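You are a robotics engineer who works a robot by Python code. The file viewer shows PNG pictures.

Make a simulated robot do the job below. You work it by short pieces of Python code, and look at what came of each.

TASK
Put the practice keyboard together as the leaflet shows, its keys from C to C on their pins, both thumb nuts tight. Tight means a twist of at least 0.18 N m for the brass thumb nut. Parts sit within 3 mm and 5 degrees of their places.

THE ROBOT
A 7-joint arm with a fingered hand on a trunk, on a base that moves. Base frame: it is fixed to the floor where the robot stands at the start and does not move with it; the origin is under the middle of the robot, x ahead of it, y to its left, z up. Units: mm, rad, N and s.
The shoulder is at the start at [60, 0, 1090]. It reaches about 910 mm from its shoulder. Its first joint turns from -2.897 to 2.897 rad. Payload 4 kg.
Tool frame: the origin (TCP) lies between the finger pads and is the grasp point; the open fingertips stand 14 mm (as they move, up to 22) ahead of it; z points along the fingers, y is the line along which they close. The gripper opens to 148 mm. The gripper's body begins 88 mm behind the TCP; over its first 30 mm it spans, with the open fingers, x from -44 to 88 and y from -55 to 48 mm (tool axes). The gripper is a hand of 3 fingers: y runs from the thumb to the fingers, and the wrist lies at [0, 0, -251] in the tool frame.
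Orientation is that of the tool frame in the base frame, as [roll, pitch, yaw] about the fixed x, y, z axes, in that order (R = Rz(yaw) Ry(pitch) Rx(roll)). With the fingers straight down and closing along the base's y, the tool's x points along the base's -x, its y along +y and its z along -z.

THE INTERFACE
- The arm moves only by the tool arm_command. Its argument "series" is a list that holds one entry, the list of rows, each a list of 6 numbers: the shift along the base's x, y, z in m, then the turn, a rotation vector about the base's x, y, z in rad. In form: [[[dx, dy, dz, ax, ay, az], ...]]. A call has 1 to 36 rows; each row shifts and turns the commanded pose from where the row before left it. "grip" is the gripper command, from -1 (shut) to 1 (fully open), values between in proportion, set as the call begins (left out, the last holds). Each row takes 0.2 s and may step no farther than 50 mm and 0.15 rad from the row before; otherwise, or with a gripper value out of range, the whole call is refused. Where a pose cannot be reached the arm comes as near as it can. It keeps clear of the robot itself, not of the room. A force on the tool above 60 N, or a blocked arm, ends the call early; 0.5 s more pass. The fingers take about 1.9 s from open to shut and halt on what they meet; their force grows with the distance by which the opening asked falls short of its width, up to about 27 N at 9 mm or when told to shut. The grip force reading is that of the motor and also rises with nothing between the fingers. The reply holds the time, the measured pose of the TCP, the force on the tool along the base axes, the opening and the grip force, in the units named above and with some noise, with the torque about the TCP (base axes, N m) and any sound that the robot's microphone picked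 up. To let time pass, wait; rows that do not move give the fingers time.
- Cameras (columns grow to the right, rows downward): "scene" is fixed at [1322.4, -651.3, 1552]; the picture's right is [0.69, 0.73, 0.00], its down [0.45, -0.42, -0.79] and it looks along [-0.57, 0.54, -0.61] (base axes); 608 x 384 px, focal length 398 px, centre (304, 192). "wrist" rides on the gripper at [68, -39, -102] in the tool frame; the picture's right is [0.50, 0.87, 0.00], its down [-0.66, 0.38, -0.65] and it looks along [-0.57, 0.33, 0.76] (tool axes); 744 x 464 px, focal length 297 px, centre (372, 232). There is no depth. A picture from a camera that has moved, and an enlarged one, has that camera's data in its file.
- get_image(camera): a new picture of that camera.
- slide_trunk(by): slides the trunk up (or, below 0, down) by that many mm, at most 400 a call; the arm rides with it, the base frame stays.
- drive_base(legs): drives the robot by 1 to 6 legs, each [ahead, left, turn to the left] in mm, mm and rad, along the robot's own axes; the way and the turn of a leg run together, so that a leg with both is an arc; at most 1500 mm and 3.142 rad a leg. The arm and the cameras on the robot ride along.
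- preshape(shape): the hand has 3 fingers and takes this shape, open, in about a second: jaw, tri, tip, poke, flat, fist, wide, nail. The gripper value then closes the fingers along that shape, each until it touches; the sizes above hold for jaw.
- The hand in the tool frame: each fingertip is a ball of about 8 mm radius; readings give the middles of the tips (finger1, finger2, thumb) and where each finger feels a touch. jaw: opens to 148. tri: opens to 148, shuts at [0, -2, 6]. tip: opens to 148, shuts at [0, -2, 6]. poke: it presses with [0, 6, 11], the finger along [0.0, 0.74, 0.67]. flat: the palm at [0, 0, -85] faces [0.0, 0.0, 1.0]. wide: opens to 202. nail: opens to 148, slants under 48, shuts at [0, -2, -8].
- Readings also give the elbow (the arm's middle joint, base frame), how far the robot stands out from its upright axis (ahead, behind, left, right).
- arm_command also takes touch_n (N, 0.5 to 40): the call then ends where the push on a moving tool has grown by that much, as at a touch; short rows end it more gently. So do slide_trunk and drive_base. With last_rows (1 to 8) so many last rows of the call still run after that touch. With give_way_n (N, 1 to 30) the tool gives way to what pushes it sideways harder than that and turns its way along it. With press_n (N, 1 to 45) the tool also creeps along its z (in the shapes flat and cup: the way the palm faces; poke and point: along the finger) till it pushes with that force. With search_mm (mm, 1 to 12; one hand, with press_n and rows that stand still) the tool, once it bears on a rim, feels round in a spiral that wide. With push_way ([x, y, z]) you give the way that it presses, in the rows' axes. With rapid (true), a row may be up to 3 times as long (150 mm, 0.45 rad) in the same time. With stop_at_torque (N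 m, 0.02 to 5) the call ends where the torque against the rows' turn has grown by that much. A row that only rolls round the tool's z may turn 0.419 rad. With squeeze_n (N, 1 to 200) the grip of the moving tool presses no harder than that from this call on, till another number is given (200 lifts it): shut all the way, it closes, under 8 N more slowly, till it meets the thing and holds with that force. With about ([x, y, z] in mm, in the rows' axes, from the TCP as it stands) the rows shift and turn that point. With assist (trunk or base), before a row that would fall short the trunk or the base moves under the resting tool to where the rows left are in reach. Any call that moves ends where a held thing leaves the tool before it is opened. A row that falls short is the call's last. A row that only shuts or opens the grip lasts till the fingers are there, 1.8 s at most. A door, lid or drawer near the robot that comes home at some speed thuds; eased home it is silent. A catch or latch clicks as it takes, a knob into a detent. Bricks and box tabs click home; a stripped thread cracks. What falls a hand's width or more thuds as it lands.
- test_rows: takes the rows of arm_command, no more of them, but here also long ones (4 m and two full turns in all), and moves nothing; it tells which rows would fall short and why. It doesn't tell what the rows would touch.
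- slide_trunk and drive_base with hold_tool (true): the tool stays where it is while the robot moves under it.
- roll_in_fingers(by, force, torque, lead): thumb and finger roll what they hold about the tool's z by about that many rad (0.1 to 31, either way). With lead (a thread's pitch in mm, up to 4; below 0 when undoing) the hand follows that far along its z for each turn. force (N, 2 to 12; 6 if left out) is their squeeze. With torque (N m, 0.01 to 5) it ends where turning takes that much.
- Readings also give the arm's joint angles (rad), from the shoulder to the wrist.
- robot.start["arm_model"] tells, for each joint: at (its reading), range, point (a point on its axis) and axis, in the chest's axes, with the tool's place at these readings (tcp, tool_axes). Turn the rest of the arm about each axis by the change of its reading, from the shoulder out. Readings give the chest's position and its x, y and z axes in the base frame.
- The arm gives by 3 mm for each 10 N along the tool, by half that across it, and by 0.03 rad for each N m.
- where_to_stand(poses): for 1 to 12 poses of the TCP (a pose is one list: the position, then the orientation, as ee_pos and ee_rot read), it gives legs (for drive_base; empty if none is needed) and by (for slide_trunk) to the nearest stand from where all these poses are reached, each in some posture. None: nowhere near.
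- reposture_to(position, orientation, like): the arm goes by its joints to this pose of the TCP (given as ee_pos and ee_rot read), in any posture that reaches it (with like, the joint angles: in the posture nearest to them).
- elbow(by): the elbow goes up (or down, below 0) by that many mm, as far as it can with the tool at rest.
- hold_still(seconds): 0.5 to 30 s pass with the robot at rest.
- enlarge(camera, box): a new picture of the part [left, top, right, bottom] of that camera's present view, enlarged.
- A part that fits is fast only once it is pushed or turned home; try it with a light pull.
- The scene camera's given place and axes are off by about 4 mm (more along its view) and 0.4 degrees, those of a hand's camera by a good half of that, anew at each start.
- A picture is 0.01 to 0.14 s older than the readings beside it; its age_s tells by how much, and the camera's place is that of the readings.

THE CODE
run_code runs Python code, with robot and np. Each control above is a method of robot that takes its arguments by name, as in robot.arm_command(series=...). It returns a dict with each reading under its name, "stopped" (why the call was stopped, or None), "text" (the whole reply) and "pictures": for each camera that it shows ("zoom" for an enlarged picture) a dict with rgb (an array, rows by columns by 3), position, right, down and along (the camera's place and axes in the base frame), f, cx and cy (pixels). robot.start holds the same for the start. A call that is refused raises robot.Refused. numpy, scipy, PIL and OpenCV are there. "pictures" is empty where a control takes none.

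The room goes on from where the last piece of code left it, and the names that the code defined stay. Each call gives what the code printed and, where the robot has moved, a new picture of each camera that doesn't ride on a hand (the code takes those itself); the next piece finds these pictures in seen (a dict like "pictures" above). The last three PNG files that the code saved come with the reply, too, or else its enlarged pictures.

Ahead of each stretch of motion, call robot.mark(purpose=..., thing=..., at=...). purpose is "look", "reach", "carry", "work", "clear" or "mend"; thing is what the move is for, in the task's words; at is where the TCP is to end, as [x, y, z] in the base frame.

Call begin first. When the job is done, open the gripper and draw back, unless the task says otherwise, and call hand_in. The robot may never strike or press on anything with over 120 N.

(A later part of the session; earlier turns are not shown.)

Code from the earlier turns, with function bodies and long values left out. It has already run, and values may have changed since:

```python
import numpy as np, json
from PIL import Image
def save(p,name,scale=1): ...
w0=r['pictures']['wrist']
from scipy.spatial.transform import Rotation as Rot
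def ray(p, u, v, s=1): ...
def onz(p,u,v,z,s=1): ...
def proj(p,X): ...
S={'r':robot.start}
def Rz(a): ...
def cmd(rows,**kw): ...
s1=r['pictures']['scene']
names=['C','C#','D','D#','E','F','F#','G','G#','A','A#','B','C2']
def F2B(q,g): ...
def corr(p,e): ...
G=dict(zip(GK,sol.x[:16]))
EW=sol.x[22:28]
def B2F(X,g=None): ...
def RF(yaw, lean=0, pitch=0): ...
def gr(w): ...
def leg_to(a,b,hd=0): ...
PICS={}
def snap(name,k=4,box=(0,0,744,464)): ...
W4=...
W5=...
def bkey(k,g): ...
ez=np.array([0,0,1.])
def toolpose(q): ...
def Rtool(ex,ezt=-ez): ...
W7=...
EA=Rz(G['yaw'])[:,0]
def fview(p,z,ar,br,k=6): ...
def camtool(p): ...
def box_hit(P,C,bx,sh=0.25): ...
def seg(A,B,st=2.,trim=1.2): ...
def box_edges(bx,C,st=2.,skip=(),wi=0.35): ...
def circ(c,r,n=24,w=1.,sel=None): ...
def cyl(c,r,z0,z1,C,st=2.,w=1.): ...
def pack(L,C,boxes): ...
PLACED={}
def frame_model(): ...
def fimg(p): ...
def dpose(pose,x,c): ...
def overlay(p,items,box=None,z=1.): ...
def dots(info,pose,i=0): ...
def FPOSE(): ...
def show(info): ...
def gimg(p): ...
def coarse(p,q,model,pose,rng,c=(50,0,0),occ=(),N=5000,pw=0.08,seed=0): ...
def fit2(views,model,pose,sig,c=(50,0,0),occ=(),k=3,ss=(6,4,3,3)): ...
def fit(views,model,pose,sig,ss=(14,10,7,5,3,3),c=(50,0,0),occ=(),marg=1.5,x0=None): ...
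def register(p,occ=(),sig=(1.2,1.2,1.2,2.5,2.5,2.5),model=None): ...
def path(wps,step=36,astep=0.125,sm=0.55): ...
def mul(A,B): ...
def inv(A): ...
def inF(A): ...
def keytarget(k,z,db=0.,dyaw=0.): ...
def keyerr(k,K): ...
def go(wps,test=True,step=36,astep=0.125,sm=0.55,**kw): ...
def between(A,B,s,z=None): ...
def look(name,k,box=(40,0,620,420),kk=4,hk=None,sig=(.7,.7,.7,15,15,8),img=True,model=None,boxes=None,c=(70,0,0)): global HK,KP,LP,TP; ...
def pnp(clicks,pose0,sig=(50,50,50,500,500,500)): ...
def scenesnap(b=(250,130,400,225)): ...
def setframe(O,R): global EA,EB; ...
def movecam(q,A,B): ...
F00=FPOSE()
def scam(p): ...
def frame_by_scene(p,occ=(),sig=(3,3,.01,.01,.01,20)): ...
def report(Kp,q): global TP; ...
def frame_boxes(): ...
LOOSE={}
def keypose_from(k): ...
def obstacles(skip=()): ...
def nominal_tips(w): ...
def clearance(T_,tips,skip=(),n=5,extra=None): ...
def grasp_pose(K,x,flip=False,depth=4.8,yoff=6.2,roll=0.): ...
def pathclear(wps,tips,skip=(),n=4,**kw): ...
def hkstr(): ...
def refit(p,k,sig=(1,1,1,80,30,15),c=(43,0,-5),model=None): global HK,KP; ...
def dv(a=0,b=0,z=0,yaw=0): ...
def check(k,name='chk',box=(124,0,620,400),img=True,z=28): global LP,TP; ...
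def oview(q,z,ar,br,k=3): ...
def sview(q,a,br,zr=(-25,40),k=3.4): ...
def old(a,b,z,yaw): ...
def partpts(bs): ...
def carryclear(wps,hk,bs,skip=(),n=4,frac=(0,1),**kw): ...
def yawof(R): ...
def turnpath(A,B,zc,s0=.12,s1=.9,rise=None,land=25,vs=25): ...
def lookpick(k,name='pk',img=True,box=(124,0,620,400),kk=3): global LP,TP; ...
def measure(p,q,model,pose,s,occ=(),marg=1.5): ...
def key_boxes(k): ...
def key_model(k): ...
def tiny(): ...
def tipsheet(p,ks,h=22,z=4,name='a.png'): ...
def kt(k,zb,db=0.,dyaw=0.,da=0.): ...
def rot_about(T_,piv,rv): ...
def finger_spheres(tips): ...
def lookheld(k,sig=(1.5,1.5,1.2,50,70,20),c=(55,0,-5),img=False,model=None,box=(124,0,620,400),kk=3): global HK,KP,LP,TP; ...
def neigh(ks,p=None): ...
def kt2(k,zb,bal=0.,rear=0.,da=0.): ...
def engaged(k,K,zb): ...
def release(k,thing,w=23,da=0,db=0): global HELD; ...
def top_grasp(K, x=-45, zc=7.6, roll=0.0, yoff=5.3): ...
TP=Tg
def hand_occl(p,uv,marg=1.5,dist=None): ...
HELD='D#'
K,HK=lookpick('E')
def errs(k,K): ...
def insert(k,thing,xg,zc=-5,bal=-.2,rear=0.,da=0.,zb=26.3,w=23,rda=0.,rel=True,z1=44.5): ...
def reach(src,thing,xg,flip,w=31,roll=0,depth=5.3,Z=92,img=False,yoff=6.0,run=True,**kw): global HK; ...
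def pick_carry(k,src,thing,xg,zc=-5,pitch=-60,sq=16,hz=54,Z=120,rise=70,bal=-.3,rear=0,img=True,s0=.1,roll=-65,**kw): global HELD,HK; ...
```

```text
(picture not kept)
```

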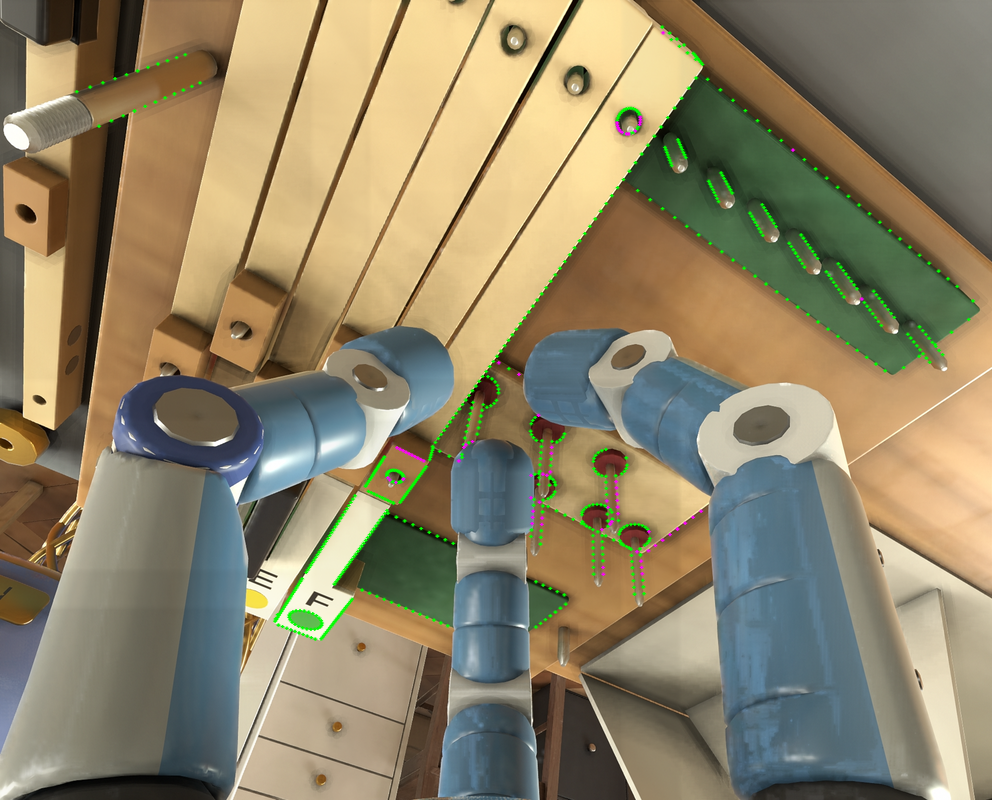

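```python
def hline(q,uv,s):
    o,d=ray(q,*uv,s); o=F00[1].T@(o-F00[0]); d=F00[1].T@d; return o[:2],d[:2]/np.linalg.norm(d[:2])
def cross2(*L):
    A=np.zeros((2,2));b=np.zeros(2)
    for o,d in L: M=np.eye(2)-np.outer(d,d);A+=M;b+=M@o
    return np.linalg.solve(A,b)
print('wall/frame edge',cross2(hline(W4['q'],(836,780),.6),hline(corr(w0,EW),(390,580),1.5),hline(W7['q'],(1600,860),.6)),cross2(hline(W4['q'],(836,780),.6),hline(corr(w0,EW),(390,580),1.5)))
print('other edge',cross2(hline(W4['q'],(800,790),.6),hline(corr(w0,EW),(362,560),1.5)))
for uv in((1650,8),(1440,205)): print('table back',F00[1].T@(onz(W5['q'],*uv,G['z']-35,.6)-F00[0]))
for uv in((1690,170),(1760,225)): print('table back w7',F00[1].T@(onz(W7['q'],*uv,G['z']-35,.6)-F00[0]))
save(W5,'a.png',.3)
K=LOOSE['K2'][0]
for roll in(11,12,13):
    Tg=grasp_pose(K,30,flip=True,depth=4.3,roll=roll,yoff=6.0)
    print(roll,[(K[1].T@(Tg[0]+Tg[1]@t-K[0])).round(1) for t in nominal_tips(29)],clearance(Tg,nominal_tips(29),n=3))
    X=Tg[0]+finger_spheres(nominal_tips(29))[:,:3]@Tg[1].T; print('max a',((X-F00[0])@F00[1][:,0]+finger_spheres(nominal_tips(29))[:,3]).max(),robot.test_rows(series=[path(turnpath(TP,Tg,92,rise=14,land=42,s0=.13,s1=.87),42,.14)])['text'][:160])
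```

```text
wall/frame edge [372.99  89.34] [368.14  88.42]
other edge [319.22  55.52]
table back [306.87 222.2  -35.  ]
table back [304.6  175.13 -35.  ]
table back w7 [289.19 192.32 -35.  ]
table back w7 [310.41 193.84 -35.  ]
11 [array([10.5, 17. , -1.5]), array([49.5, 17. , -1.5]), array([ 30. , -16.1,  -7.9])] [('K2/th', 1.8), ('mat/th', 2.0), ('K2/f1', 3.1)]
max a 304.6833372018748 every row is in reach
fingertips at the last pose, as now bent (base frame): [[907.0, 133.0, 848.0], [917.0, 106.0, 848.0], [887.0, 110.0, 842.0]]
12 [array([10.5, 17. , -1.2]), array([49.5, 17. , -1.2]), array([ 30. , -16. ,  -8.2])] [('mat/th', 1.7), ('K2/th', 1.7), ('K2/f1', 3.0)]
max a 303.7303194459281 every row is in reach
fingertips at the last pose, as now bent (base frame): [[907.0, 133.0, 848.0], [917.0, 106.0, 848.0], [887.0, 110.0, 842.0]]
13 [array([10.5, 16.9, -0.9]), array([49.5, 16.9, -0.9]), array([ 30. , -16. ,  -8.5])] [('mat/th', 1.4), ('K2/th', 1.6), ('K2/f1', 2.9)]
max a 302.7707285161351 every row is in reach
fingertips at the last pose, as now bent (base frame): [[907.0, 133.0, 848.0], [917.0, 105.0, 848.0], [887.0, 110.0, 841.0]]
at 127 s; pictures: scene, a.png
```

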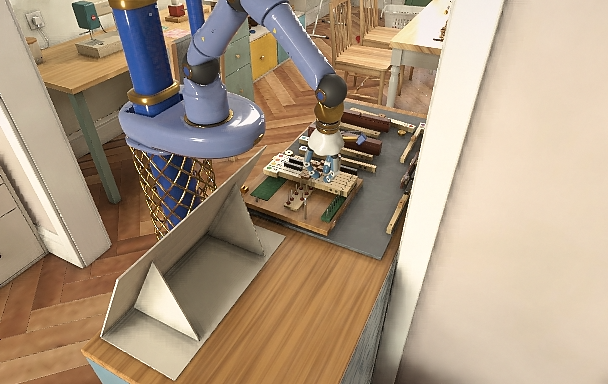

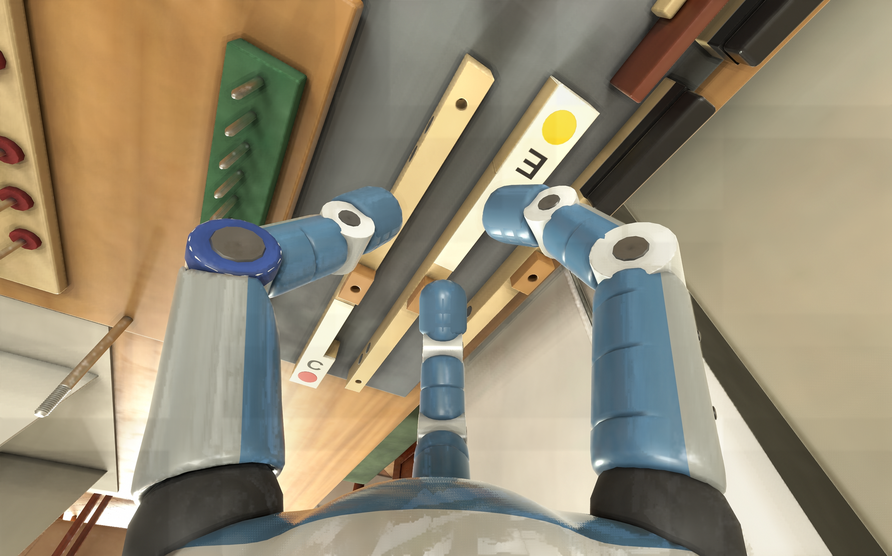

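```python
if reach('K2','black key for F sharp',31,True,w=30,roll=12,depth=4.5,img=True):
    g=HK[0]+HK[1]@[31,0,-5]; print(g)
    if abs(g[1]+6)<2.8 and abs(g[0])<4 and abs(g[2]-6)<2: pick_carry('F#','K2','black key for F sharp',31,pitch=5,bal=-.3,hz=52,Z=108,img=True)
```

```text
-178.7469663411212 -89.20369434269661 [('mat/th', 1.4), ('K2/th', 2.2), ('K2/f1', 3.1), ('pin F#/f2', 17.7)]
t 131.1 pos [903.1, 114.8, 850.9] rot [2.931, 0.002, 1.917] F [-0.3, 1.2, 0.2] M [0.0, -0.01, 0.03] w 30.9 gf 0.1 stop None
   rows 17 joints [0.185, 1.227, 0.236, 0.703, -0.232, 1.018, -0.028]
None
x [ 0.92 -0.24 -0.83  5.84 -4.74 -3.04] sd [0.27 0.17 0.31 3.68 2.01 1.08] n 347 med 0.47 inl 0.92 0.84 key in tool [29.61 -7.25  2.76] [205.04  -3.01   1.73]
[-1.4  -8.31  7.56]
t 132.8 pos [903.1, 114.8, 851.0] rot [2.931, 0.002, 1.917] F [0.2, 0.3, 0.0] M [0.0, 0.04, -0.01] w 16.4 gf 15.8 stop None
[[4.0, 5.0, 3.7], [-8.2, 4.6, 1.2], [-0.2, -18.4, 5.0]]
-89.2593242118884 0.1909859317102762 [('mat/th', 8.7), ('pin F#/f1', 19.3), ('pin G#/th', 21.0)] [('stud', 10.6), ('pin F#', 23.4), ('pin F', 23.8)]
t 136.6 pos [684.5, -15.5, 921.7] rot [-3.076, 0.004, -2.808] F [0.4, -0.3, 0.1] M [-0.04, 0.05, 0.0] w 14.4 gf 16.4 stop None
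   rows 17 joints [0.663, 0.574, 0.569, 1.822, -0.482, 0.864, -1.41]
[[4.0, 5.0, 3.7], [-7.7, 5.6, 2.0], [0.6, -18.2, 5.8]]
part  x [  1.04  -0.71   0.68 -10.17 -10.26 -32.12] sd [0.29 0.08 0.37 2.8  2.22 0.62] n 346 med 0.40 inl 0.74 0.79
frame x [ 0.58 -0.12  0.06  0.07  0.38 -1.14] sd [0.26 0.3  0.26 1.7  1.66 0.74] n 315 med 0.93 inl 0.72 0.7
bal [-1.62 -1.24 52.15] rear [-1.68 -3.88 53.25] front b,z [ 1.92 50.83] rot [-10.15 -11.97 -29.44]
in hand [28.57 -5.52  1.35] [-54.74  -4.21  32.25]
at 137 s; pictures: scene, a.png
```

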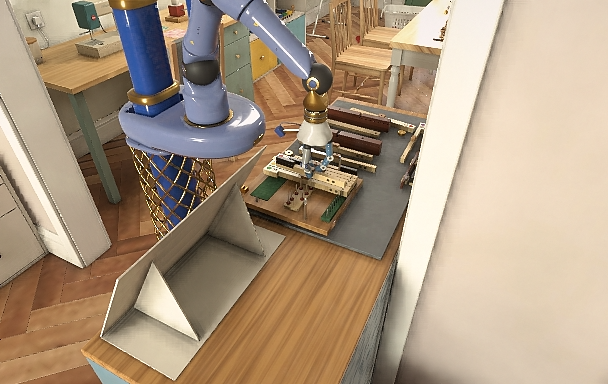

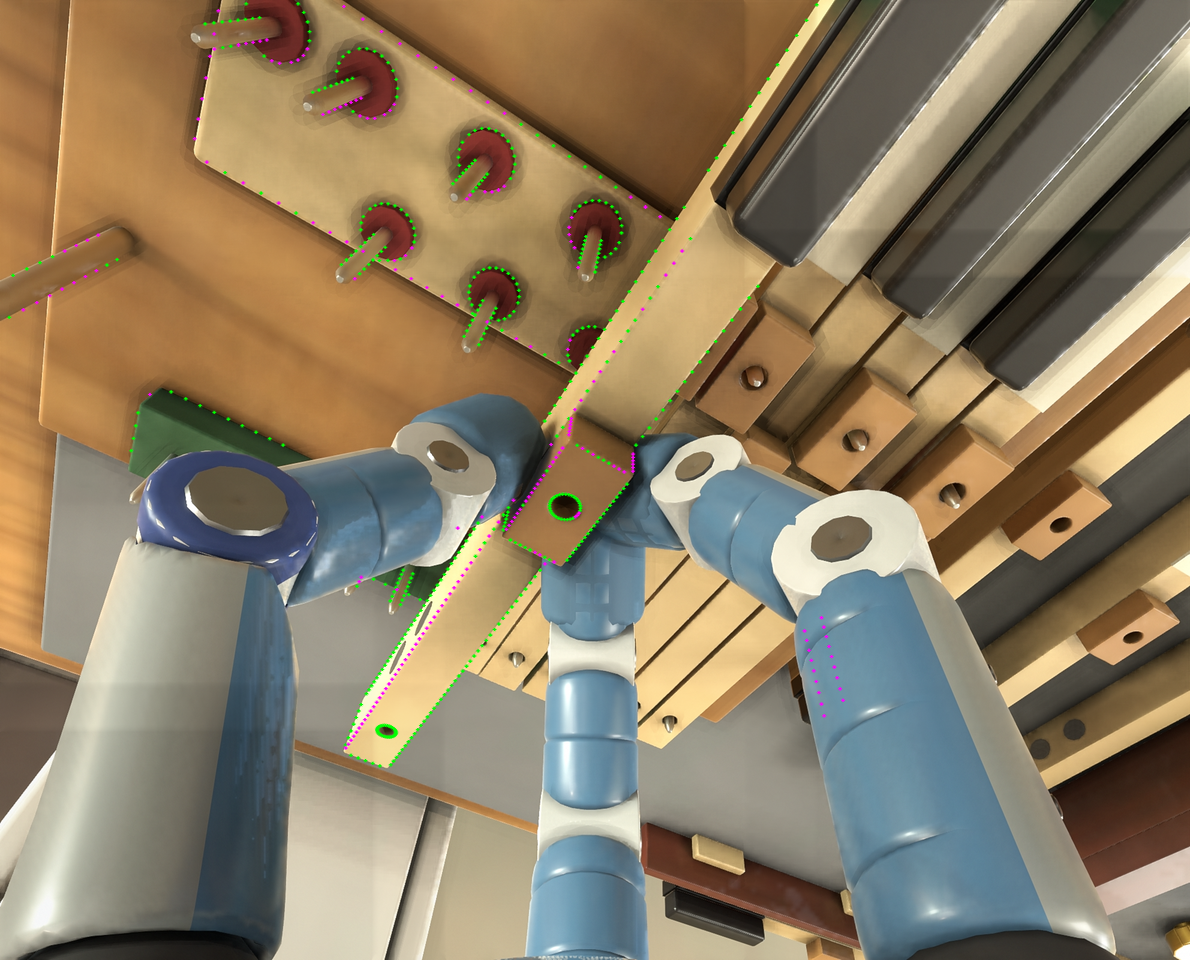

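```python
print(clearance(kt2('F#',26.3),S['r']['fingertips'],skip=['pin F#']),[clearance((kt2('F#',26.3)[0]+EA*d,kt2('F#',26.3)[1]),nominal_tips(22),n=2,skip=['pin F#']) for d in(0,4,7)])
insert('F#','black key for F sharp',29,bal=-.35,rear=0,da=.2,rda=6,w=22)
```

```text
[('pin G#/th', 2.5), ('key F/f1', 3.8), ('key E/f1', 5.5), ('pin F/f1', 7.7), ('pin E/f1', 9.3)] [[('key F/f1', -6.3), ('key E/f1', -2.3)], [('key F/f1', -3.7), ('key E/f1', -1.5)], [('key F/f1', -1.2), ('key E/f1', 0.1)]]
t 137.7 pos [689.5, -13.4, 913.3] rot [-3.086, -0.007, -2.774] F [-0.2, 0.1, 0.2] M [0.0, -0.01, -0.01] w 14.4 gf 16.1 stop None
   rows 3 joints [0.661, 0.606, 0.571, 1.803, -0.489, 0.869, -1.44]
part  x [ 0.02  0.01 -0.05 -0.54 -0.15 -0.05] sd [0.24 0.08 0.32 2.52 1.96 0.56] n 347 med 0.42 inl 0.74 0.79
frame x [-0.78  0.29  0.78  0.1   0.75 -1.31] sd [0.25 0.28 0.26 1.69 1.64 0.74] n 292 med 0.90 inl 0.76 0.68
bal [ 1.45 -0.5  44.26] rear [ 1.46 -0.26 44.23] front b,z [-0.79 44.29] rot [-0.61  0.35  2.57]
in hand [28.55 -5.51  1.4 ] [-54.2   -4.35  32.3 ]
t 139.0 pos [687.7, -13.4, 895.7] rot [-3.086, -0.008, -2.764] F [-0.3, -0.5, -1.1] M [0.01, -0.01, 0.01] w 14.9 gf 16.6 stop None
   rows 5 joints [0.649, 0.632, 0.553, 1.82, -0.513, 0.827, -1.429]
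[[4.0, 5.0, 3.7], [-7.7, 5.6, 2.0], [0.6, -18.2, 5.8]]
part  x [-0.03 -0.08  0.1  -3.71 -3.78  4.21] sd [0.25 0.08 0.32 2.59 2.   0.58] n 343 med 0.45 inl 0.73 0.78
frame x [ 0.75  0.35 -0.27  0.08  0.91  0.66] sd [0.21 0.24 0.23 1.61 1.59 0.58] n 296 med 0.83 inl 0.75 0.69
bal [-0.19 -0.57 26.62] rear [-0.21  0.93 26.85] front b,z [-2.36 26.35] rot [-4.65 -2.46 16.48]
in hand [28.61 -5.7   1.42] [-50.42  -8.19  28.2 ]
[('key F/f1', -2.2), ('key E/f1', -0.1), ('key F/f2', 2.8)]
t 140.3 pos [693.0, -11.8, 919.5] rot [-3.086, -0.008, -2.764] F [0.4, -0.1, 0.4] M [-0.02, 0.0, -0.01] w 22.4 gf 0.1 stop None
frame x [ 0.02 -0.31 -0.32 -0.23  0.68  0.99] sd [0.27 0.3  0.29 1.81 1.75 0.61] n 294 med 0.81 inl 0.81
key x [-0.05  0.01 -0.75 -1.7  -9.12  9.55] sd [0.26 0.11 0.49 3.03 3.65 0.86] n 287 med 0.53 inl 0.74 0.67
F# bal [ 0.12 -0.26  9.02] rear [0.11 0.6  9.84] front b,z [-1.29  8.04] rot [-1.7  -9.12  9.55]
at 140 s; pictures: scene, t.png, a.png
```

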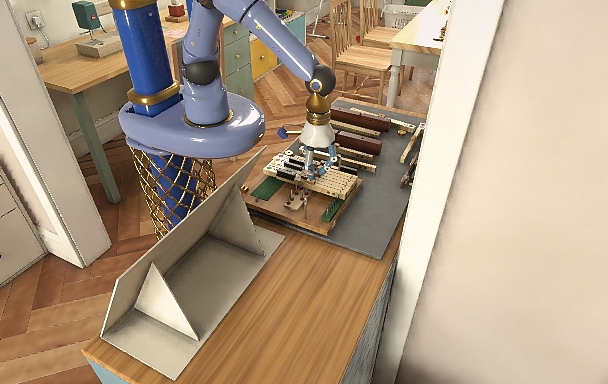

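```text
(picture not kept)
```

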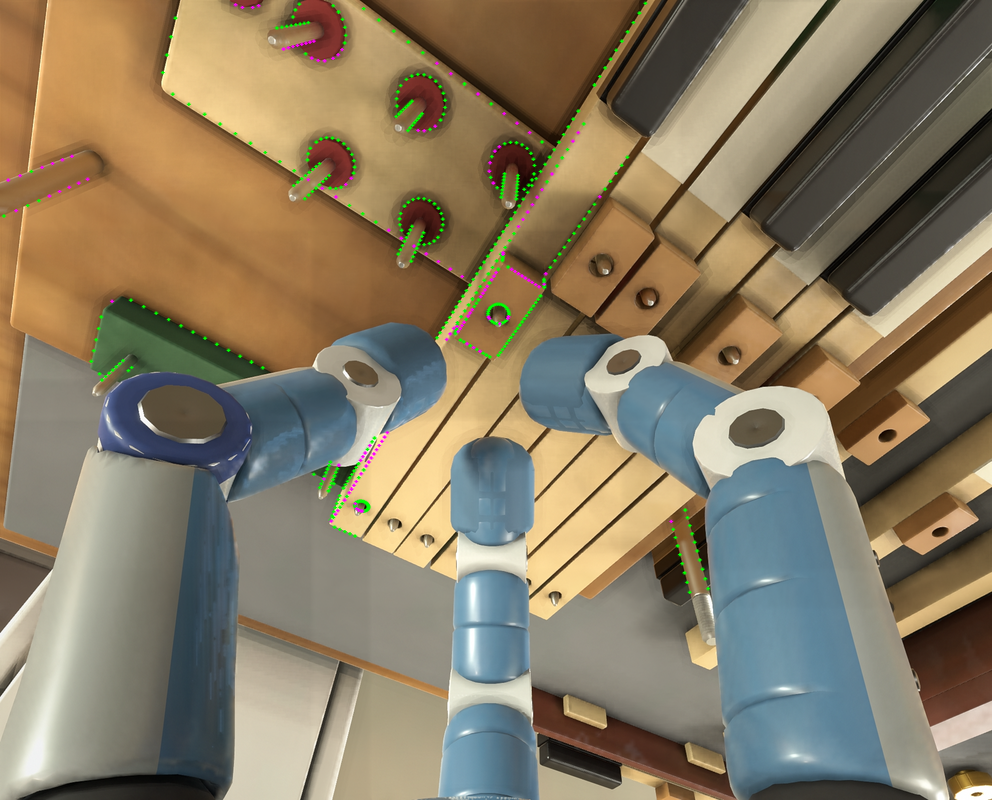

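```python
for roll in(0,-3,3):
    Tg=grasp_pose(LOOSE['G'][0],60,flip=True,depth=5.3,roll=roll,yoff=6); print(roll,clearance(Tg,nominal_tips(29),n=3))
if reach('G','G key',60,True,w=29,roll=3,depth=5.3,Z=88):
    g=HK[0]+HK[1]@[60,0,-5]; print(g)
    if abs(g[1]+6)<2.8 and abs(g[0])<4 and abs(g[2]-6)<2.2: pick_carry('G','G','G key',60,pitch=-60,bal=-.3,hz=54,Z=112,img=False,s0=.2)
```

```text
0 [('ch1/f1', -1.5), ('G/th', 2.2), ('mat/f1', 4.1)]
-3 [('ch1/f1', -3.9), ('G/th', 2.2), ('mat/f1', 3.2)]
3 [('ch1/f1', 0.6), ('G/th', 2.1), ('mat/th', 3.2)]
2.4985124886304484 -0.0691034547537057 [('ch1/f1', 0.6), ('G/th', 2.1), ('mat/th', 3.2), ('stud/f2', 7.3)]
t 143.2 pos [619.6, 234.6, 848.3] rot [3.09, -0.001, -2.807] F [0.4, 0.2, 0.3] M [0.04, 0.05, 0.0] w 30.7 gf 0.0 stop None
   rows 12 joints [0.145, 0.792, 0.56, 1.731, -0.506, 0.752, -0.911]
[[40.5, 31.0, -24.0], None, None]
x [-1.42 -1.64  0.36  7.61  1.27 -4.36] sd [0.05 0.07 0.18 2.43 2.   0.81] n 347 med 0.30 inl 0.92 0.85 key in tool [59.65 -6.95 -0.73] [45.67 -0.68  4.47]
[-0.36 -7.45  4.22]
t 144.9 pos [619.5, 234.8, 848.2] rot [3.088, -0.001, -2.81] F [-0.3, -0.4, -0.5] M [0.0, 0.03, 0.02] w 14.6 gf 16.2 stop None
[[8.4, 5.0, 2.7], [-2.6, 4.6, 4.6], [0.6, -17.9, 5.0]]
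-0.06327648120517984 0.1494672509036932 [('ch1/f1', 5.0), ('mat/th', 8.0), ('A/th', 18.5)] [('ch1', 23.4), ('pin G', 25.8), ('pin F#', 26.0)]
t 148.2 pos [723.9, -17.1, 918.1] rot [-3.075, -0.059, -2.812] F [0.0, 0.0, -0.6] M [0.0, -0.05, 0.0] w 13.9 gf 15.7 stop None
   rows 14 joints [0.611, 0.709, 0.55, 1.599, -0.499, 1.026, -1.438]
[[7.3, 4.9, 2.6], [-4.6, 5.3, 4.4], [0.6, -17.9, 5.0]]
part  x [ -0.74  -1.05   0.   -12.27  22.36  23.62] sd [0.07 0.05 0.18 2.08 2.42 0.6 ] n 310 med 0.37 inl 0.78 0.75
frame x [ 0.77  0.42 -0.2   0.43 -1.11 -1.09] sd [0.32 0.32 0.31 1.9  1.92 0.75] n 193 med 0.77 inl 0.77 0.69
bal [-0.65 -3.82 53.86] rear [-0.7  -1.33 51.03] front b,z [-6.63 57.06] rot [-14.85  24.52  21.81]
in hand [60.51 -8.06  0.98] [-52.02 -38.37 -22.01]
at 148 s; pictures: scene, t.png
```

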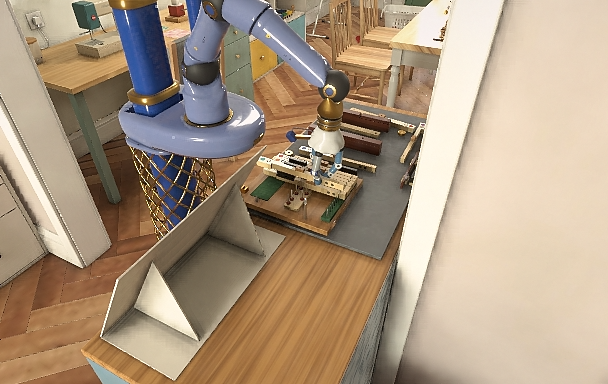

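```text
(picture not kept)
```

```python
print(clearance(kt2('G',26.3),S['r']['fingertips']))
insert('G','G key',60,bal=-.45,rear=0,rda=3,w=22,zb=26.8)
```

```text
[('key F#/f2', 1.6), ('key F/f2', 5.1), ('key F#/f1', 6.2), ('pin F#/f1', 10.9), ('key E/f2', 16.1)]
t 149.3 pos [722.6, -13.7, 911.9] rot [-3.087, -0.03, -2.823] F [-0.3, -0.1, -0.8] M [0.03, -0.06, 0.0] w 13.9 gf 15.9 stop None
   rows 3 joints [0.62, 0.705, 0.55, 1.63, -0.494, 0.969, -1.422]
part  x [ 0.02 -0.1   0.11 -1.88 -0.13 -7.61] sd [0.07 0.04 0.18 2.07 2.3  0.62] n 314 med 0.48 inl 0.77 0.75
frame x [-0.56 -0.15 -0.34  0.62  0.1   0.09] sd [0.31 0.3  0.34 1.9  2.01 0.66] n 176 med 0.68 inl 0.74 0.69
bal [ 0.94  1.08 44.65] rear [ 0.93  1.18 45.52] front b,z [ 0.97 43.67] rot [-1.65 -7.39  0.75]
in hand [60.5  -7.71  0.86] [-50.29 -38.32 -14.36]
t 149.9 pos [722.4, -13.8, 912.0] rot [-3.092, -0.042, -2.825] F [0.3, -0.6, -1.3] M [0.01, -0.04, 0.01] w 13.8 gf 15.9 stop None
   rows 2 joints [0.621, 0.712, 0.552, 1.618, -0.49, 0.986, -1.429]
part  x [ 0.06 -0.03  0.04 -1.14  1.22 -8.53] sd [0.06 0.04 0.16 2.02 2.2  0.61] n 318 med 0.47 inl 0.72 0.75
frame x [ 0.07  0.11  0.12  1.4  -0.23 -2.14] sd [0.31 0.3  0.33 1.91 2.   0.73] n 181 med 1.01 inl 0.75 0.69
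bal [ 0.37  0.95 45.19] rear [ 0.36  0.02 44.62] front b,z [ 2.01 45.83] rot [ 1.92  5.06 -8.28]
in hand [60.44 -7.22  0.72] [-49.3  -36.89  -5.84]
t 151.3 pos [722.5, -14.8, 894.2] rot [-3.093, -0.041, -2.815] F [0.2, 0.5, -0.9] M [0.01, -0.03, -0.01] w 13.7 gf 15.7 stop None
   rows 5 joints [0.616, 0.738, 0.538, 1.63, -0.508, 0.949, -1.428]
[[7.3, 5.2, 2.8], [-4.6, 5.3, 4.4], [0.6, -17.9, 5.0]]
part  x [-0.17  0.25  0.05  5.44  4.21 -0.78] sd [0.06 0.04 0.16 1.96 2.11 0.59] n 318 med 0.42 inl 0.75 0.74
frame x [ 0.11  0.39  0.54 -0.21 -0.78  0.46] sd [0.28 0.26 0.28 1.82 1.96 0.72] n 174 med 0.66 inl 0.70 0.69
bal [-0.66 -0.65 28.96] rear [-0.67 -0.75 27.72] front b,z [-0.54 30.37] rot [ 6.93 10.83 -1.13]
in hand [60.6  -6.98  0.4 ] [-54.74 -32.65  -5.26]
[('key F#/f2', 1.1), ('key F#/f1', 1.3), ('key F/f2', 2.8)]
t 152.6 pos [725.9, -12.9, 919.3] rot [-3.092, -0.04, -2.815] F [0.2, -0.5, 0.1] M [-0.01, -0.03, -0.02] w 22.8 gf 0.0 stop None
frame x [ 1.02  0.37  0.43  0.52 -1.71  1.16] sd [0.32 0.32 0.37 1.93 2.04 0.71] n 190 med 0.76 inl 0.77
key x [ 0.71 -0.75  0.59  3.7   3.35  1.59] sd [0.04 0.05 0.25 2.24 3.22 0.67] n 312 med 0.34 inl 0.78 0.7
G bal [ 0.65 -0.77 10.75] rear [ 0.65 -0.58 10.37] front b,z [-0.98 11.19] rot [3.7  3.35 1.59]
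at 153 s; pictures: scene, t.png, a.png
```

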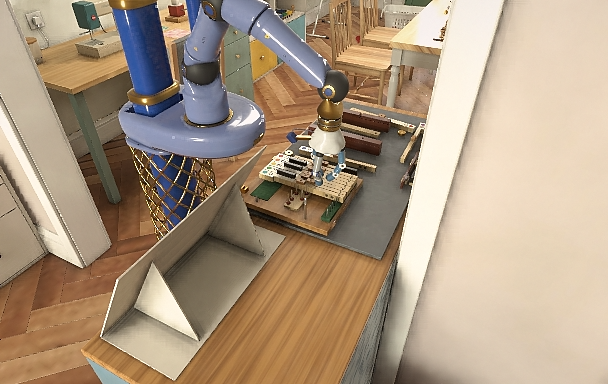

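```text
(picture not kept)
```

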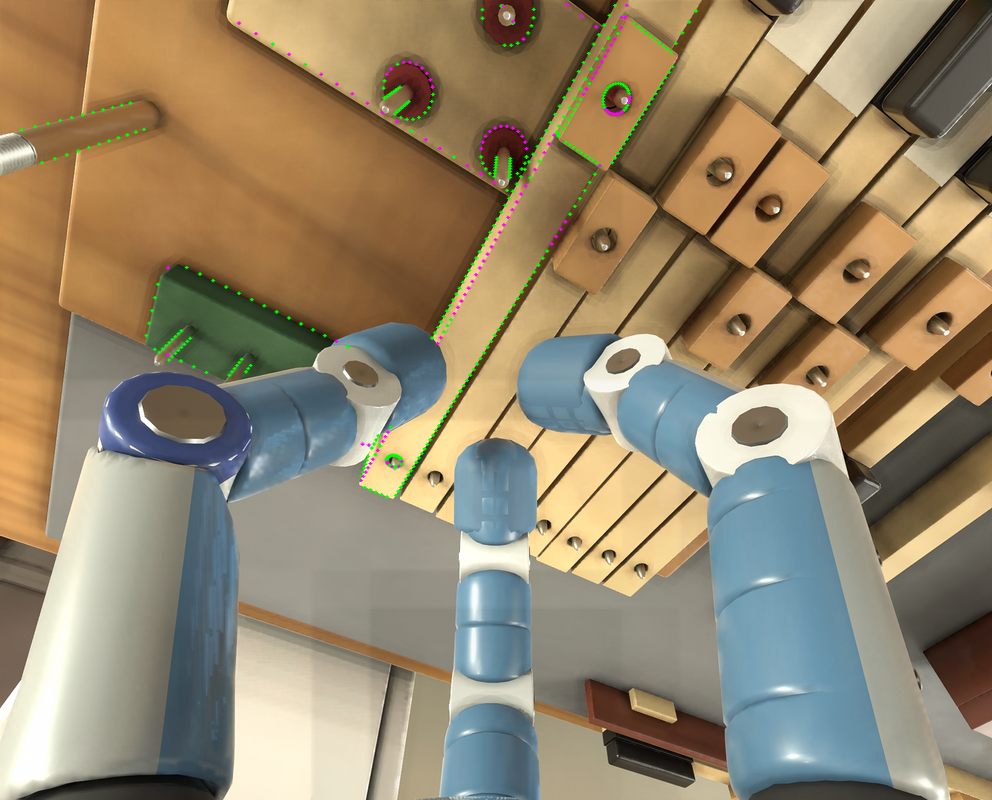

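```python
_fm=frame_model
def frame_model():
    f0=_fm()
    def f(C):
        P,T_,W,I=f0(C); L=[]
        for k in names:
            b=bkey(k,G); L+=[circ((25. if '#' in k else 0,b,41.5),.78,10,1.),circ((115,b,32.3),.75,8,.7)]
        P2,T2,W2,I2=pack(L,C,[b for k in PLACED if k not in names for b in PLACED[k]])
        return np.vstack([P,P2]),np.vstack([T_,T2]),np.r_[W,W2],np.r_[I,I2+1000]
    return f
q,inf=register(LP); print(show(inf))
for uv in((329,103),(388,110),(232,161)): print('floor',F00[1].T@(onz(s1,*uv,0)-F00[0]))
K=LOOSE['K3'][0]
for xg in(80,84,88):
    Tg=grasp_pose(K,xg,flip=False,depth=5.3,roll=-11,yoff=6); print(xg,[(K[1].T@(Tg[0]+Tg[1]@t-K[0])).round(1) for t in nominal_tips(29)],clearance(Tg,nominal_tips(29),n=5))
ik=None
K3f,ik=fit2([(PICS['w7'],PICS['w7']['q'])],key_model('K3'),K,(1.5,1.5,.3,5,3,5),c=(-60,0,0)); print(show(ik))
tiny()
```

```text
x [ 1.01  0.31  0.47  0.91 -1.92  1.06] sd [0.16 0.16 0.12 1.01 1.04 0.43] n 347 med 0.71 inl 0.78
floor [-873.66 2227.11 -850.14]
floor [-362.5  2330.07 -850.14]
floor [-1104.94  1062.52  -850.14]
80 [array([ 99.5, -17. ,  -2.5]), array([ 60.5, -17. ,  -2.5]), array([80. , 16.1, -8.9])] [('mat/th', 1.0), ('slip/th', 1.7), ('K3/th', 1.8), ('K3/f2', 10.9), ('B/th', 12.3)]
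84 [array([103.5, -17. ,  -2.5]), array([ 64.5, -17. ,  -2.5]), array([84. , 16.1, -8.9])] [('mat/th', 1.0), ('K3/th', 1.8), ('slip/th', 5.7), ('B/th', 12.3), ('name/th', 13.7)]
88 [array([107.5, -17. ,  -2.5]), array([ 68.5, -17. ,  -2.5]), array([88. , 16.1, -8.9])] [('mat/th', 1.0), ('K3/th', 1.8), ('name/th', 9.7), ('slip/th', 9.7), ('B/th', 12.3)]
x [-0.32 -2.47  0.08 -0.16 -0.26  0.09] sd [0.1  0.29 0.29 4.99 2.93 4.67] n 21 med 0.34 inl 0.67
at 153 s; pictures: t.png
```

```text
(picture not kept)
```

```python
print(TP, F00, B2F(TP[0]))
s=robot.get_image(camera='scene')['pictures']['scene']; save(s,'s.png',2)
```

```text
(array([725.7 , -13.7 , 918.35]), array([[-0.95, -0.32, -0.02],
       [-0.32,  0.95, -0.06],
       [ 0.04, -0.05, -1.  ]])) (array([663.66, -28.91, 850.14]), array([[ 0.94, -0.34,  0.  ],
       [ 0.34,  0.94,  0.  ],
       [ 0.  ,  0.  ,  1.  ]])) [64.25 -2.99 68.21]
at 153 s; pictures: s.png
```

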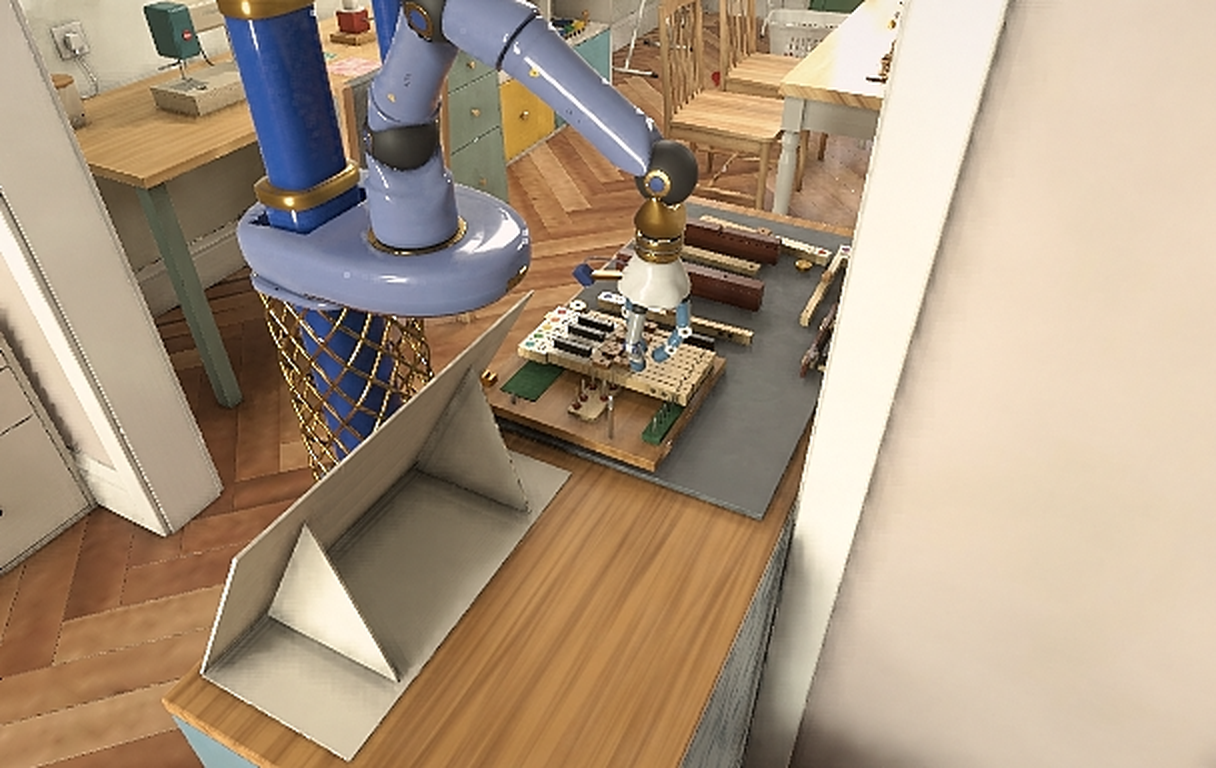

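```python
K=LOOSE['K3'][0]
Tg=grasp_pose(K,85,flip=False,depth=5,roll=-11,yoff=6); print(B2F(Tg[0]),yawof(Tg[1]), Rz(G['yaw']).T@Tg[1][:,2])
print(clearance(Tg,nominal_tips(29),n=6))
A=TP
B=(F2B([130,60,112],G),RF(-45))
wps=[A,(A[0]+ez*30,A[1],25),(F2B([80,10,112],G),RF(-12)),B]
print(pathclear(wps,nominal_tips(29)))
robot.mark(purpose='reach',thing='G# key',at=list(Tg[0]))
r=go(wps,grip=gr(29),step=42,astep=.14)
r0=S['r']
leg=leg_to(-479,297); print(leg)
r=robot.drive_base(legs=[leg]); S['r']=r; print(r['text'])
x,y,h=r['robot x, y, heading']; print(B2F([x,y,0]),np.degrees(h)-G['yaw'],B2F(r['ee_pos']))
```

```text
[269.72 359.65  -1.06] -89.21320495145856 [ 0.19  0.   -0.98]
[('mat/th', 1.3), ('K3/th', 1.8), ('slip/th', 6.7), ('B/th', 12.5), ('name/th', 12.7), ('K3/f2', 14.7)]
[('key F#/f1', 22.5), ('pin F#/f1', 22.9), ('key F#/f2', 28.8), ('key F/f2', 28.9)]
t 154.7 pos [765.0, 66.3, 960.6] rot [-3.133, 0.005, 2.688] F [-0.6, -0.4, -1.1] M [0.0, -0.01, -0.02] w 29.7 gf 0.0 stop None
   rows 8 joints [0.387, 0.744, 0.442, 1.332, -0.333, 1.14, -0.682]
[3.02752017126245, 179.5624854715218, -0.010906630979279686]
t: 156.6
ee_pos: [709.3, 235.6, 960.8]
ee_rot: [-3.134, 0.005, 2.686]
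wrist_force: [-0.1, 1.1, 0.4]
moment: [-0.02, -0.01, -0.02]
width: 29.7
gripper_force: 0.1
shape: jaw
fingertips: [[19.9, 11.2, 5.5], [-18.8, 10.2, 6.3], [-0.3, -20.9, 5.7]]
joint angles: [0.389, 0.744, 0.442, 1.333, -0.335, 1.138, -0.686]
elbow: [422.7, 123.9, 1315.4]
trunk travel left (down, up): [-526.0, 64.0]
robot x, y, heading: [115.1, 97.7, 0.335]
stands out: [671.0, 319.0, 335.0, 318.0]
chest position: [113.6, 100.5, 1091.9]
chest axes: [[0.9441, 0.3296, -0.0003], [-0.3296, 0.9441, -0.0004], [0.0001, 0.0005, 1.0]]
[-476.36  301.93 -850.14] 0.10924190820162494 [130.27 237.97 110.66]
at 157 s; pictures: scene
```

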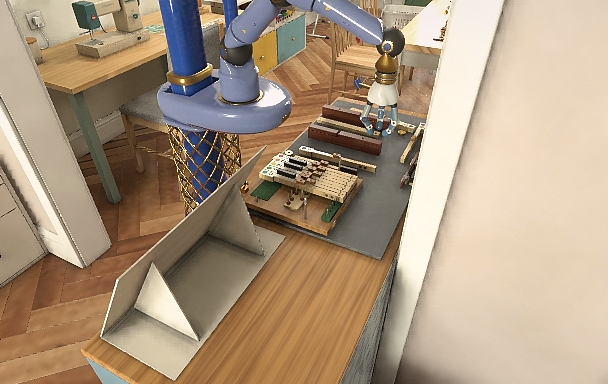

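```python
p=snap('k3a',3); q=corr(p,EW); TP=toolpose(q); print(B2F(TP[0]), B2F(q['position']))
Image.fromarray(overlay(p,[],None,.65)).save('a.png')
```

```text
[129.32 239.2  110.77] [ 52.56 262.24 216.19]
at 157 s; pictures: a.png
```

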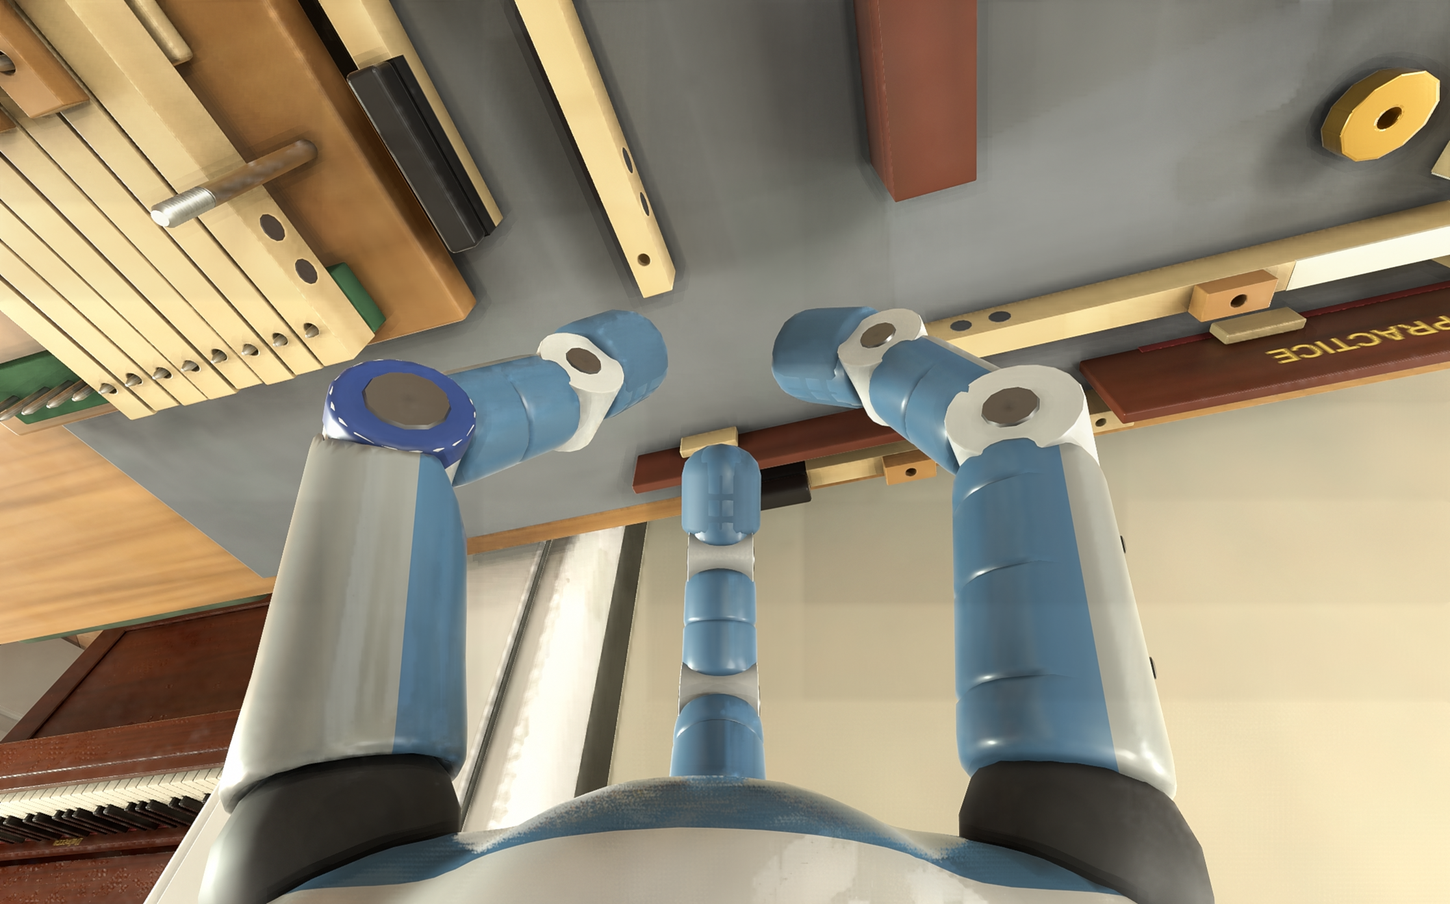

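```python
def wire(q,pose,boxes,st=3.):
    P=[]
    C=pose[1].T@(np.array(q['position'])-pose[0])
    for b in boxes:
        for l in box_edges(b,C,st): P.append(l[0])
    return proj(q,pose[0]+np.vstack(P)@pose[1].T)
q2,inf=register(p); print(show(inf))
it=[(wire(q2,*LOOSE[k]),c) for k,c in [('K3',(0,255,0)),('slip',(0,255,255)),('name',(255,0,255)),('B',(255,0,0)),('ch1',(0,255,0)),('A',(0,255,0)),('K4',(0,255,0)),('nut2',(0,255,0))]]
Image.fromarray(overlay(p,it,(900,200,2232,900),1.1)).save('a.png')
print(B2F(toolpose(q2)[0]))
```

```text
x [-0.49 -0.07  0.14  0.72  0.7   0.76] sd [0.43 0.44 0.66 1.67 2.06 0.8 ] n 196 med 0.49 inl 0.86
[129.87 239.14 110.7 ]
at 157 s; pictures: a.png
```

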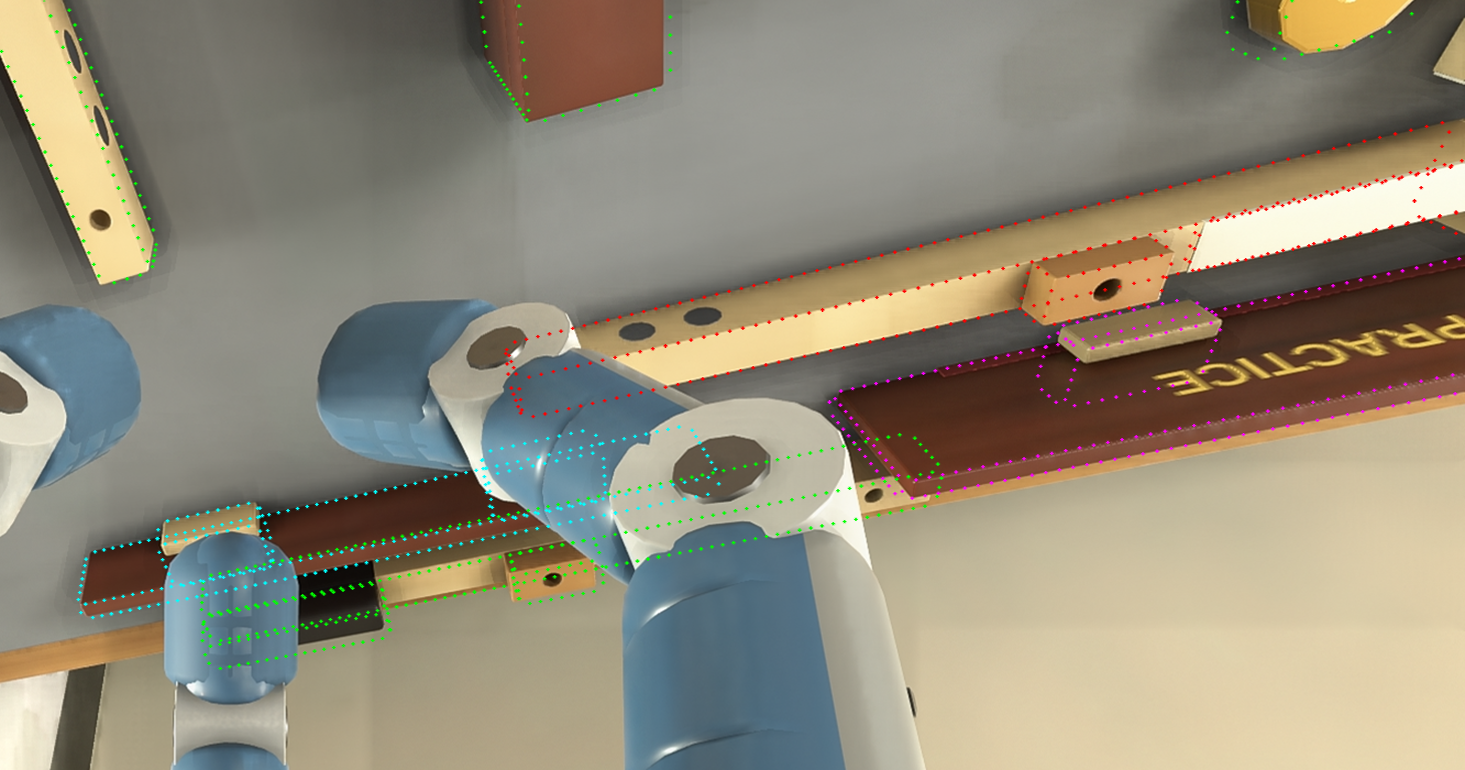

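```python
TP=toolpose(q2)
Tg=grasp_pose(LOOSE['K3'][0],84,flip=False,depth=5,roll=-11,yoff=6)
H=(Tg[0]+ez*30,Tg[1])
mid=(TP[0]+(H[0]-TP[0])*np.array([.9,.9,.35]),Tg[1])
wps=[TP,mid,(H[0]+ez*12,H[1]),(H[0],H[1],13)]
print(pathclear(wps,nominal_tips(29)))
r=go(wps,step=40,astep=.14)
K,HK=lookpick('K3',img=True,box=(60,0,680,440),kk=3)
print(B2F(TP[0]),inF(K))
```

```text
[('slip/th', 13.6), ('name/th', 14.7), ('K3/th', 15.4), ('K3/f2', 26.9)]
t 158.9 pos [800.4, 395.4, 881.0] rot [2.952, 0.0, 1.915] F [0.0, -1.1, -0.4] M [0.04, -0.02, -0.02] w 29.9 gf 0.1 stop None
   rows 9 joints [0.002, 1.164, 0.234, 0.735, -0.257, 1.073, 0.166]
x [ -2.27   2.6    0.1  -11.2    2.08  -0.32] sd [0.1  0.07 0.15 3.24 2.72 1.04] n 354 med 0.50 inl 0.90 0.79 key in tool [-86.87 -12.49  30.86] [178.66  -1.53  -2.09]
[268.91 359.24  30.21] (array([263.47, 272.29,  -2.42]), array([ -10.4 ,   -7.25, 1584.19]))
at 159 s; pictures: scene, a.png
```

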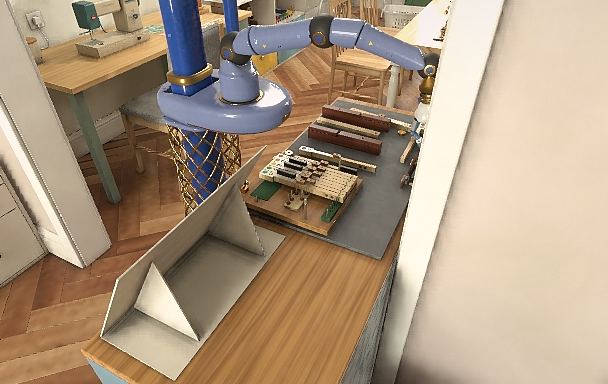

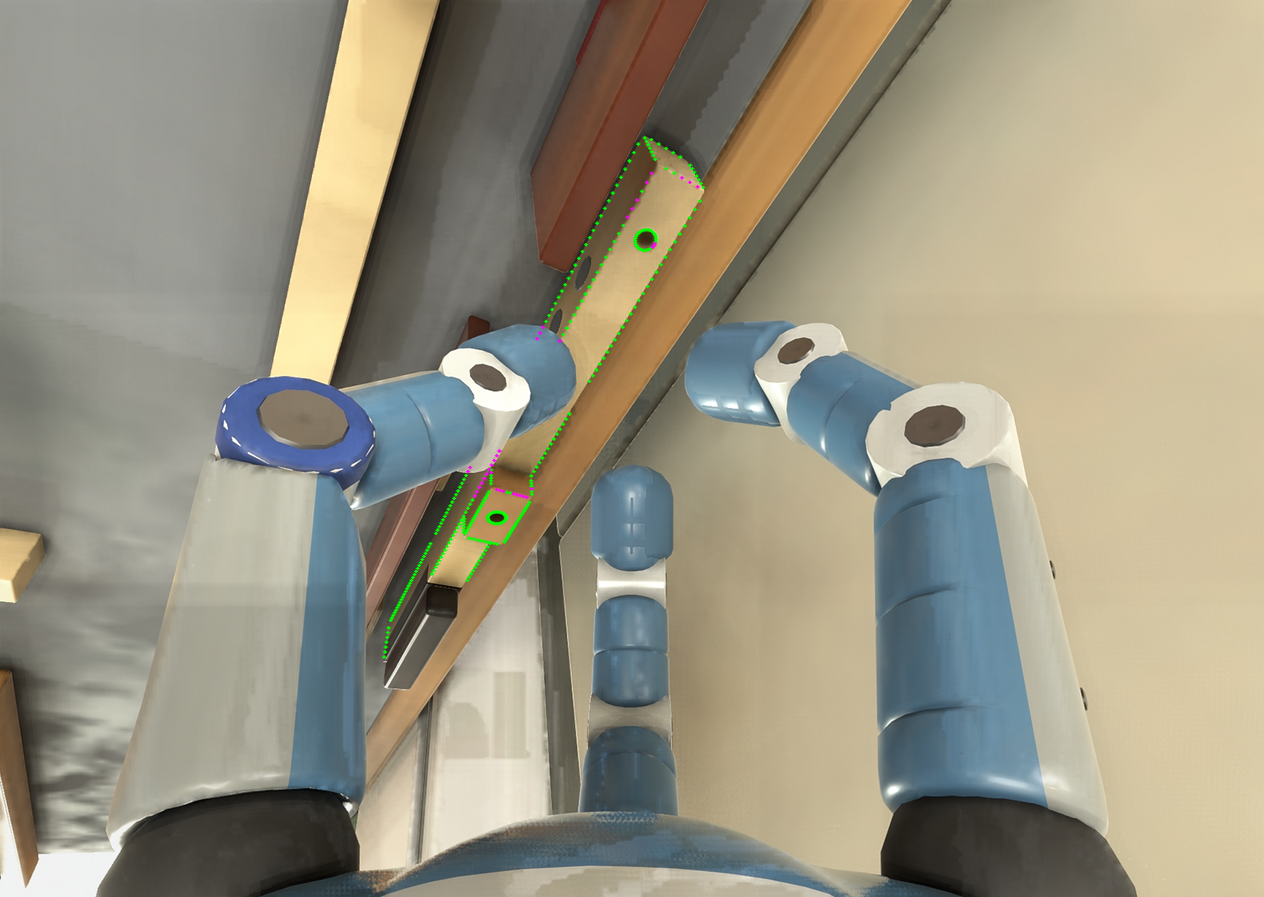

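```python
LOOSE['K3']=(K,LOOSE['K3'][1]); q=LP['q']; p=LP
it=[(wire(q,*LOOSE[k],st=2),c) for k,c in [('slip',(0,255,255)),('name',(255,0,255)),('B',(255,0,0))]]
Image.fromarray(overlay(p,it,(300,0,1100,1100),1.1)).save('a.png')
for x in (80,82,84,86,88):
    Tg=grasp_pose(K,x,flip=False,depth=5,roll=-11,yoff=6); print(x,clearance(Tg,nominal_tips(29),n=6))
```

```text
80 [('slip/th', -0.2), ('mat/th', 1.3), ('K3/th', 1.9), ('B/th', 10.7), ('K3/f2', 11.0), ('name/th', 20.2)]
82 [('mat/th', 1.3), ('slip/th', 1.8), ('K3/th', 1.9), ('B/th', 10.7), ('K3/f2', 12.4), ('name/th', 18.2)]
84 [('mat/th', 1.3), ('K3/th', 1.9), ('slip/th', 3.8), ('B/th', 10.7), ('K3/f2', 13.9), ('name/th', 16.2)]
86 [('mat/th', 1.3), ('K3/th', 1.9), ('slip/th', 5.7), ('B/th', 10.7), ('name/th', 14.2), ('K3/f2', 15.5)]
88 [('mat/th', 1.3), ('K3/th', 1.9), ('slip/th', 7.7), ('B/th', 10.7), ('name/th', 12.2), ('K3/f2', 17.0)]
at 159 s; pictures: a.png
```

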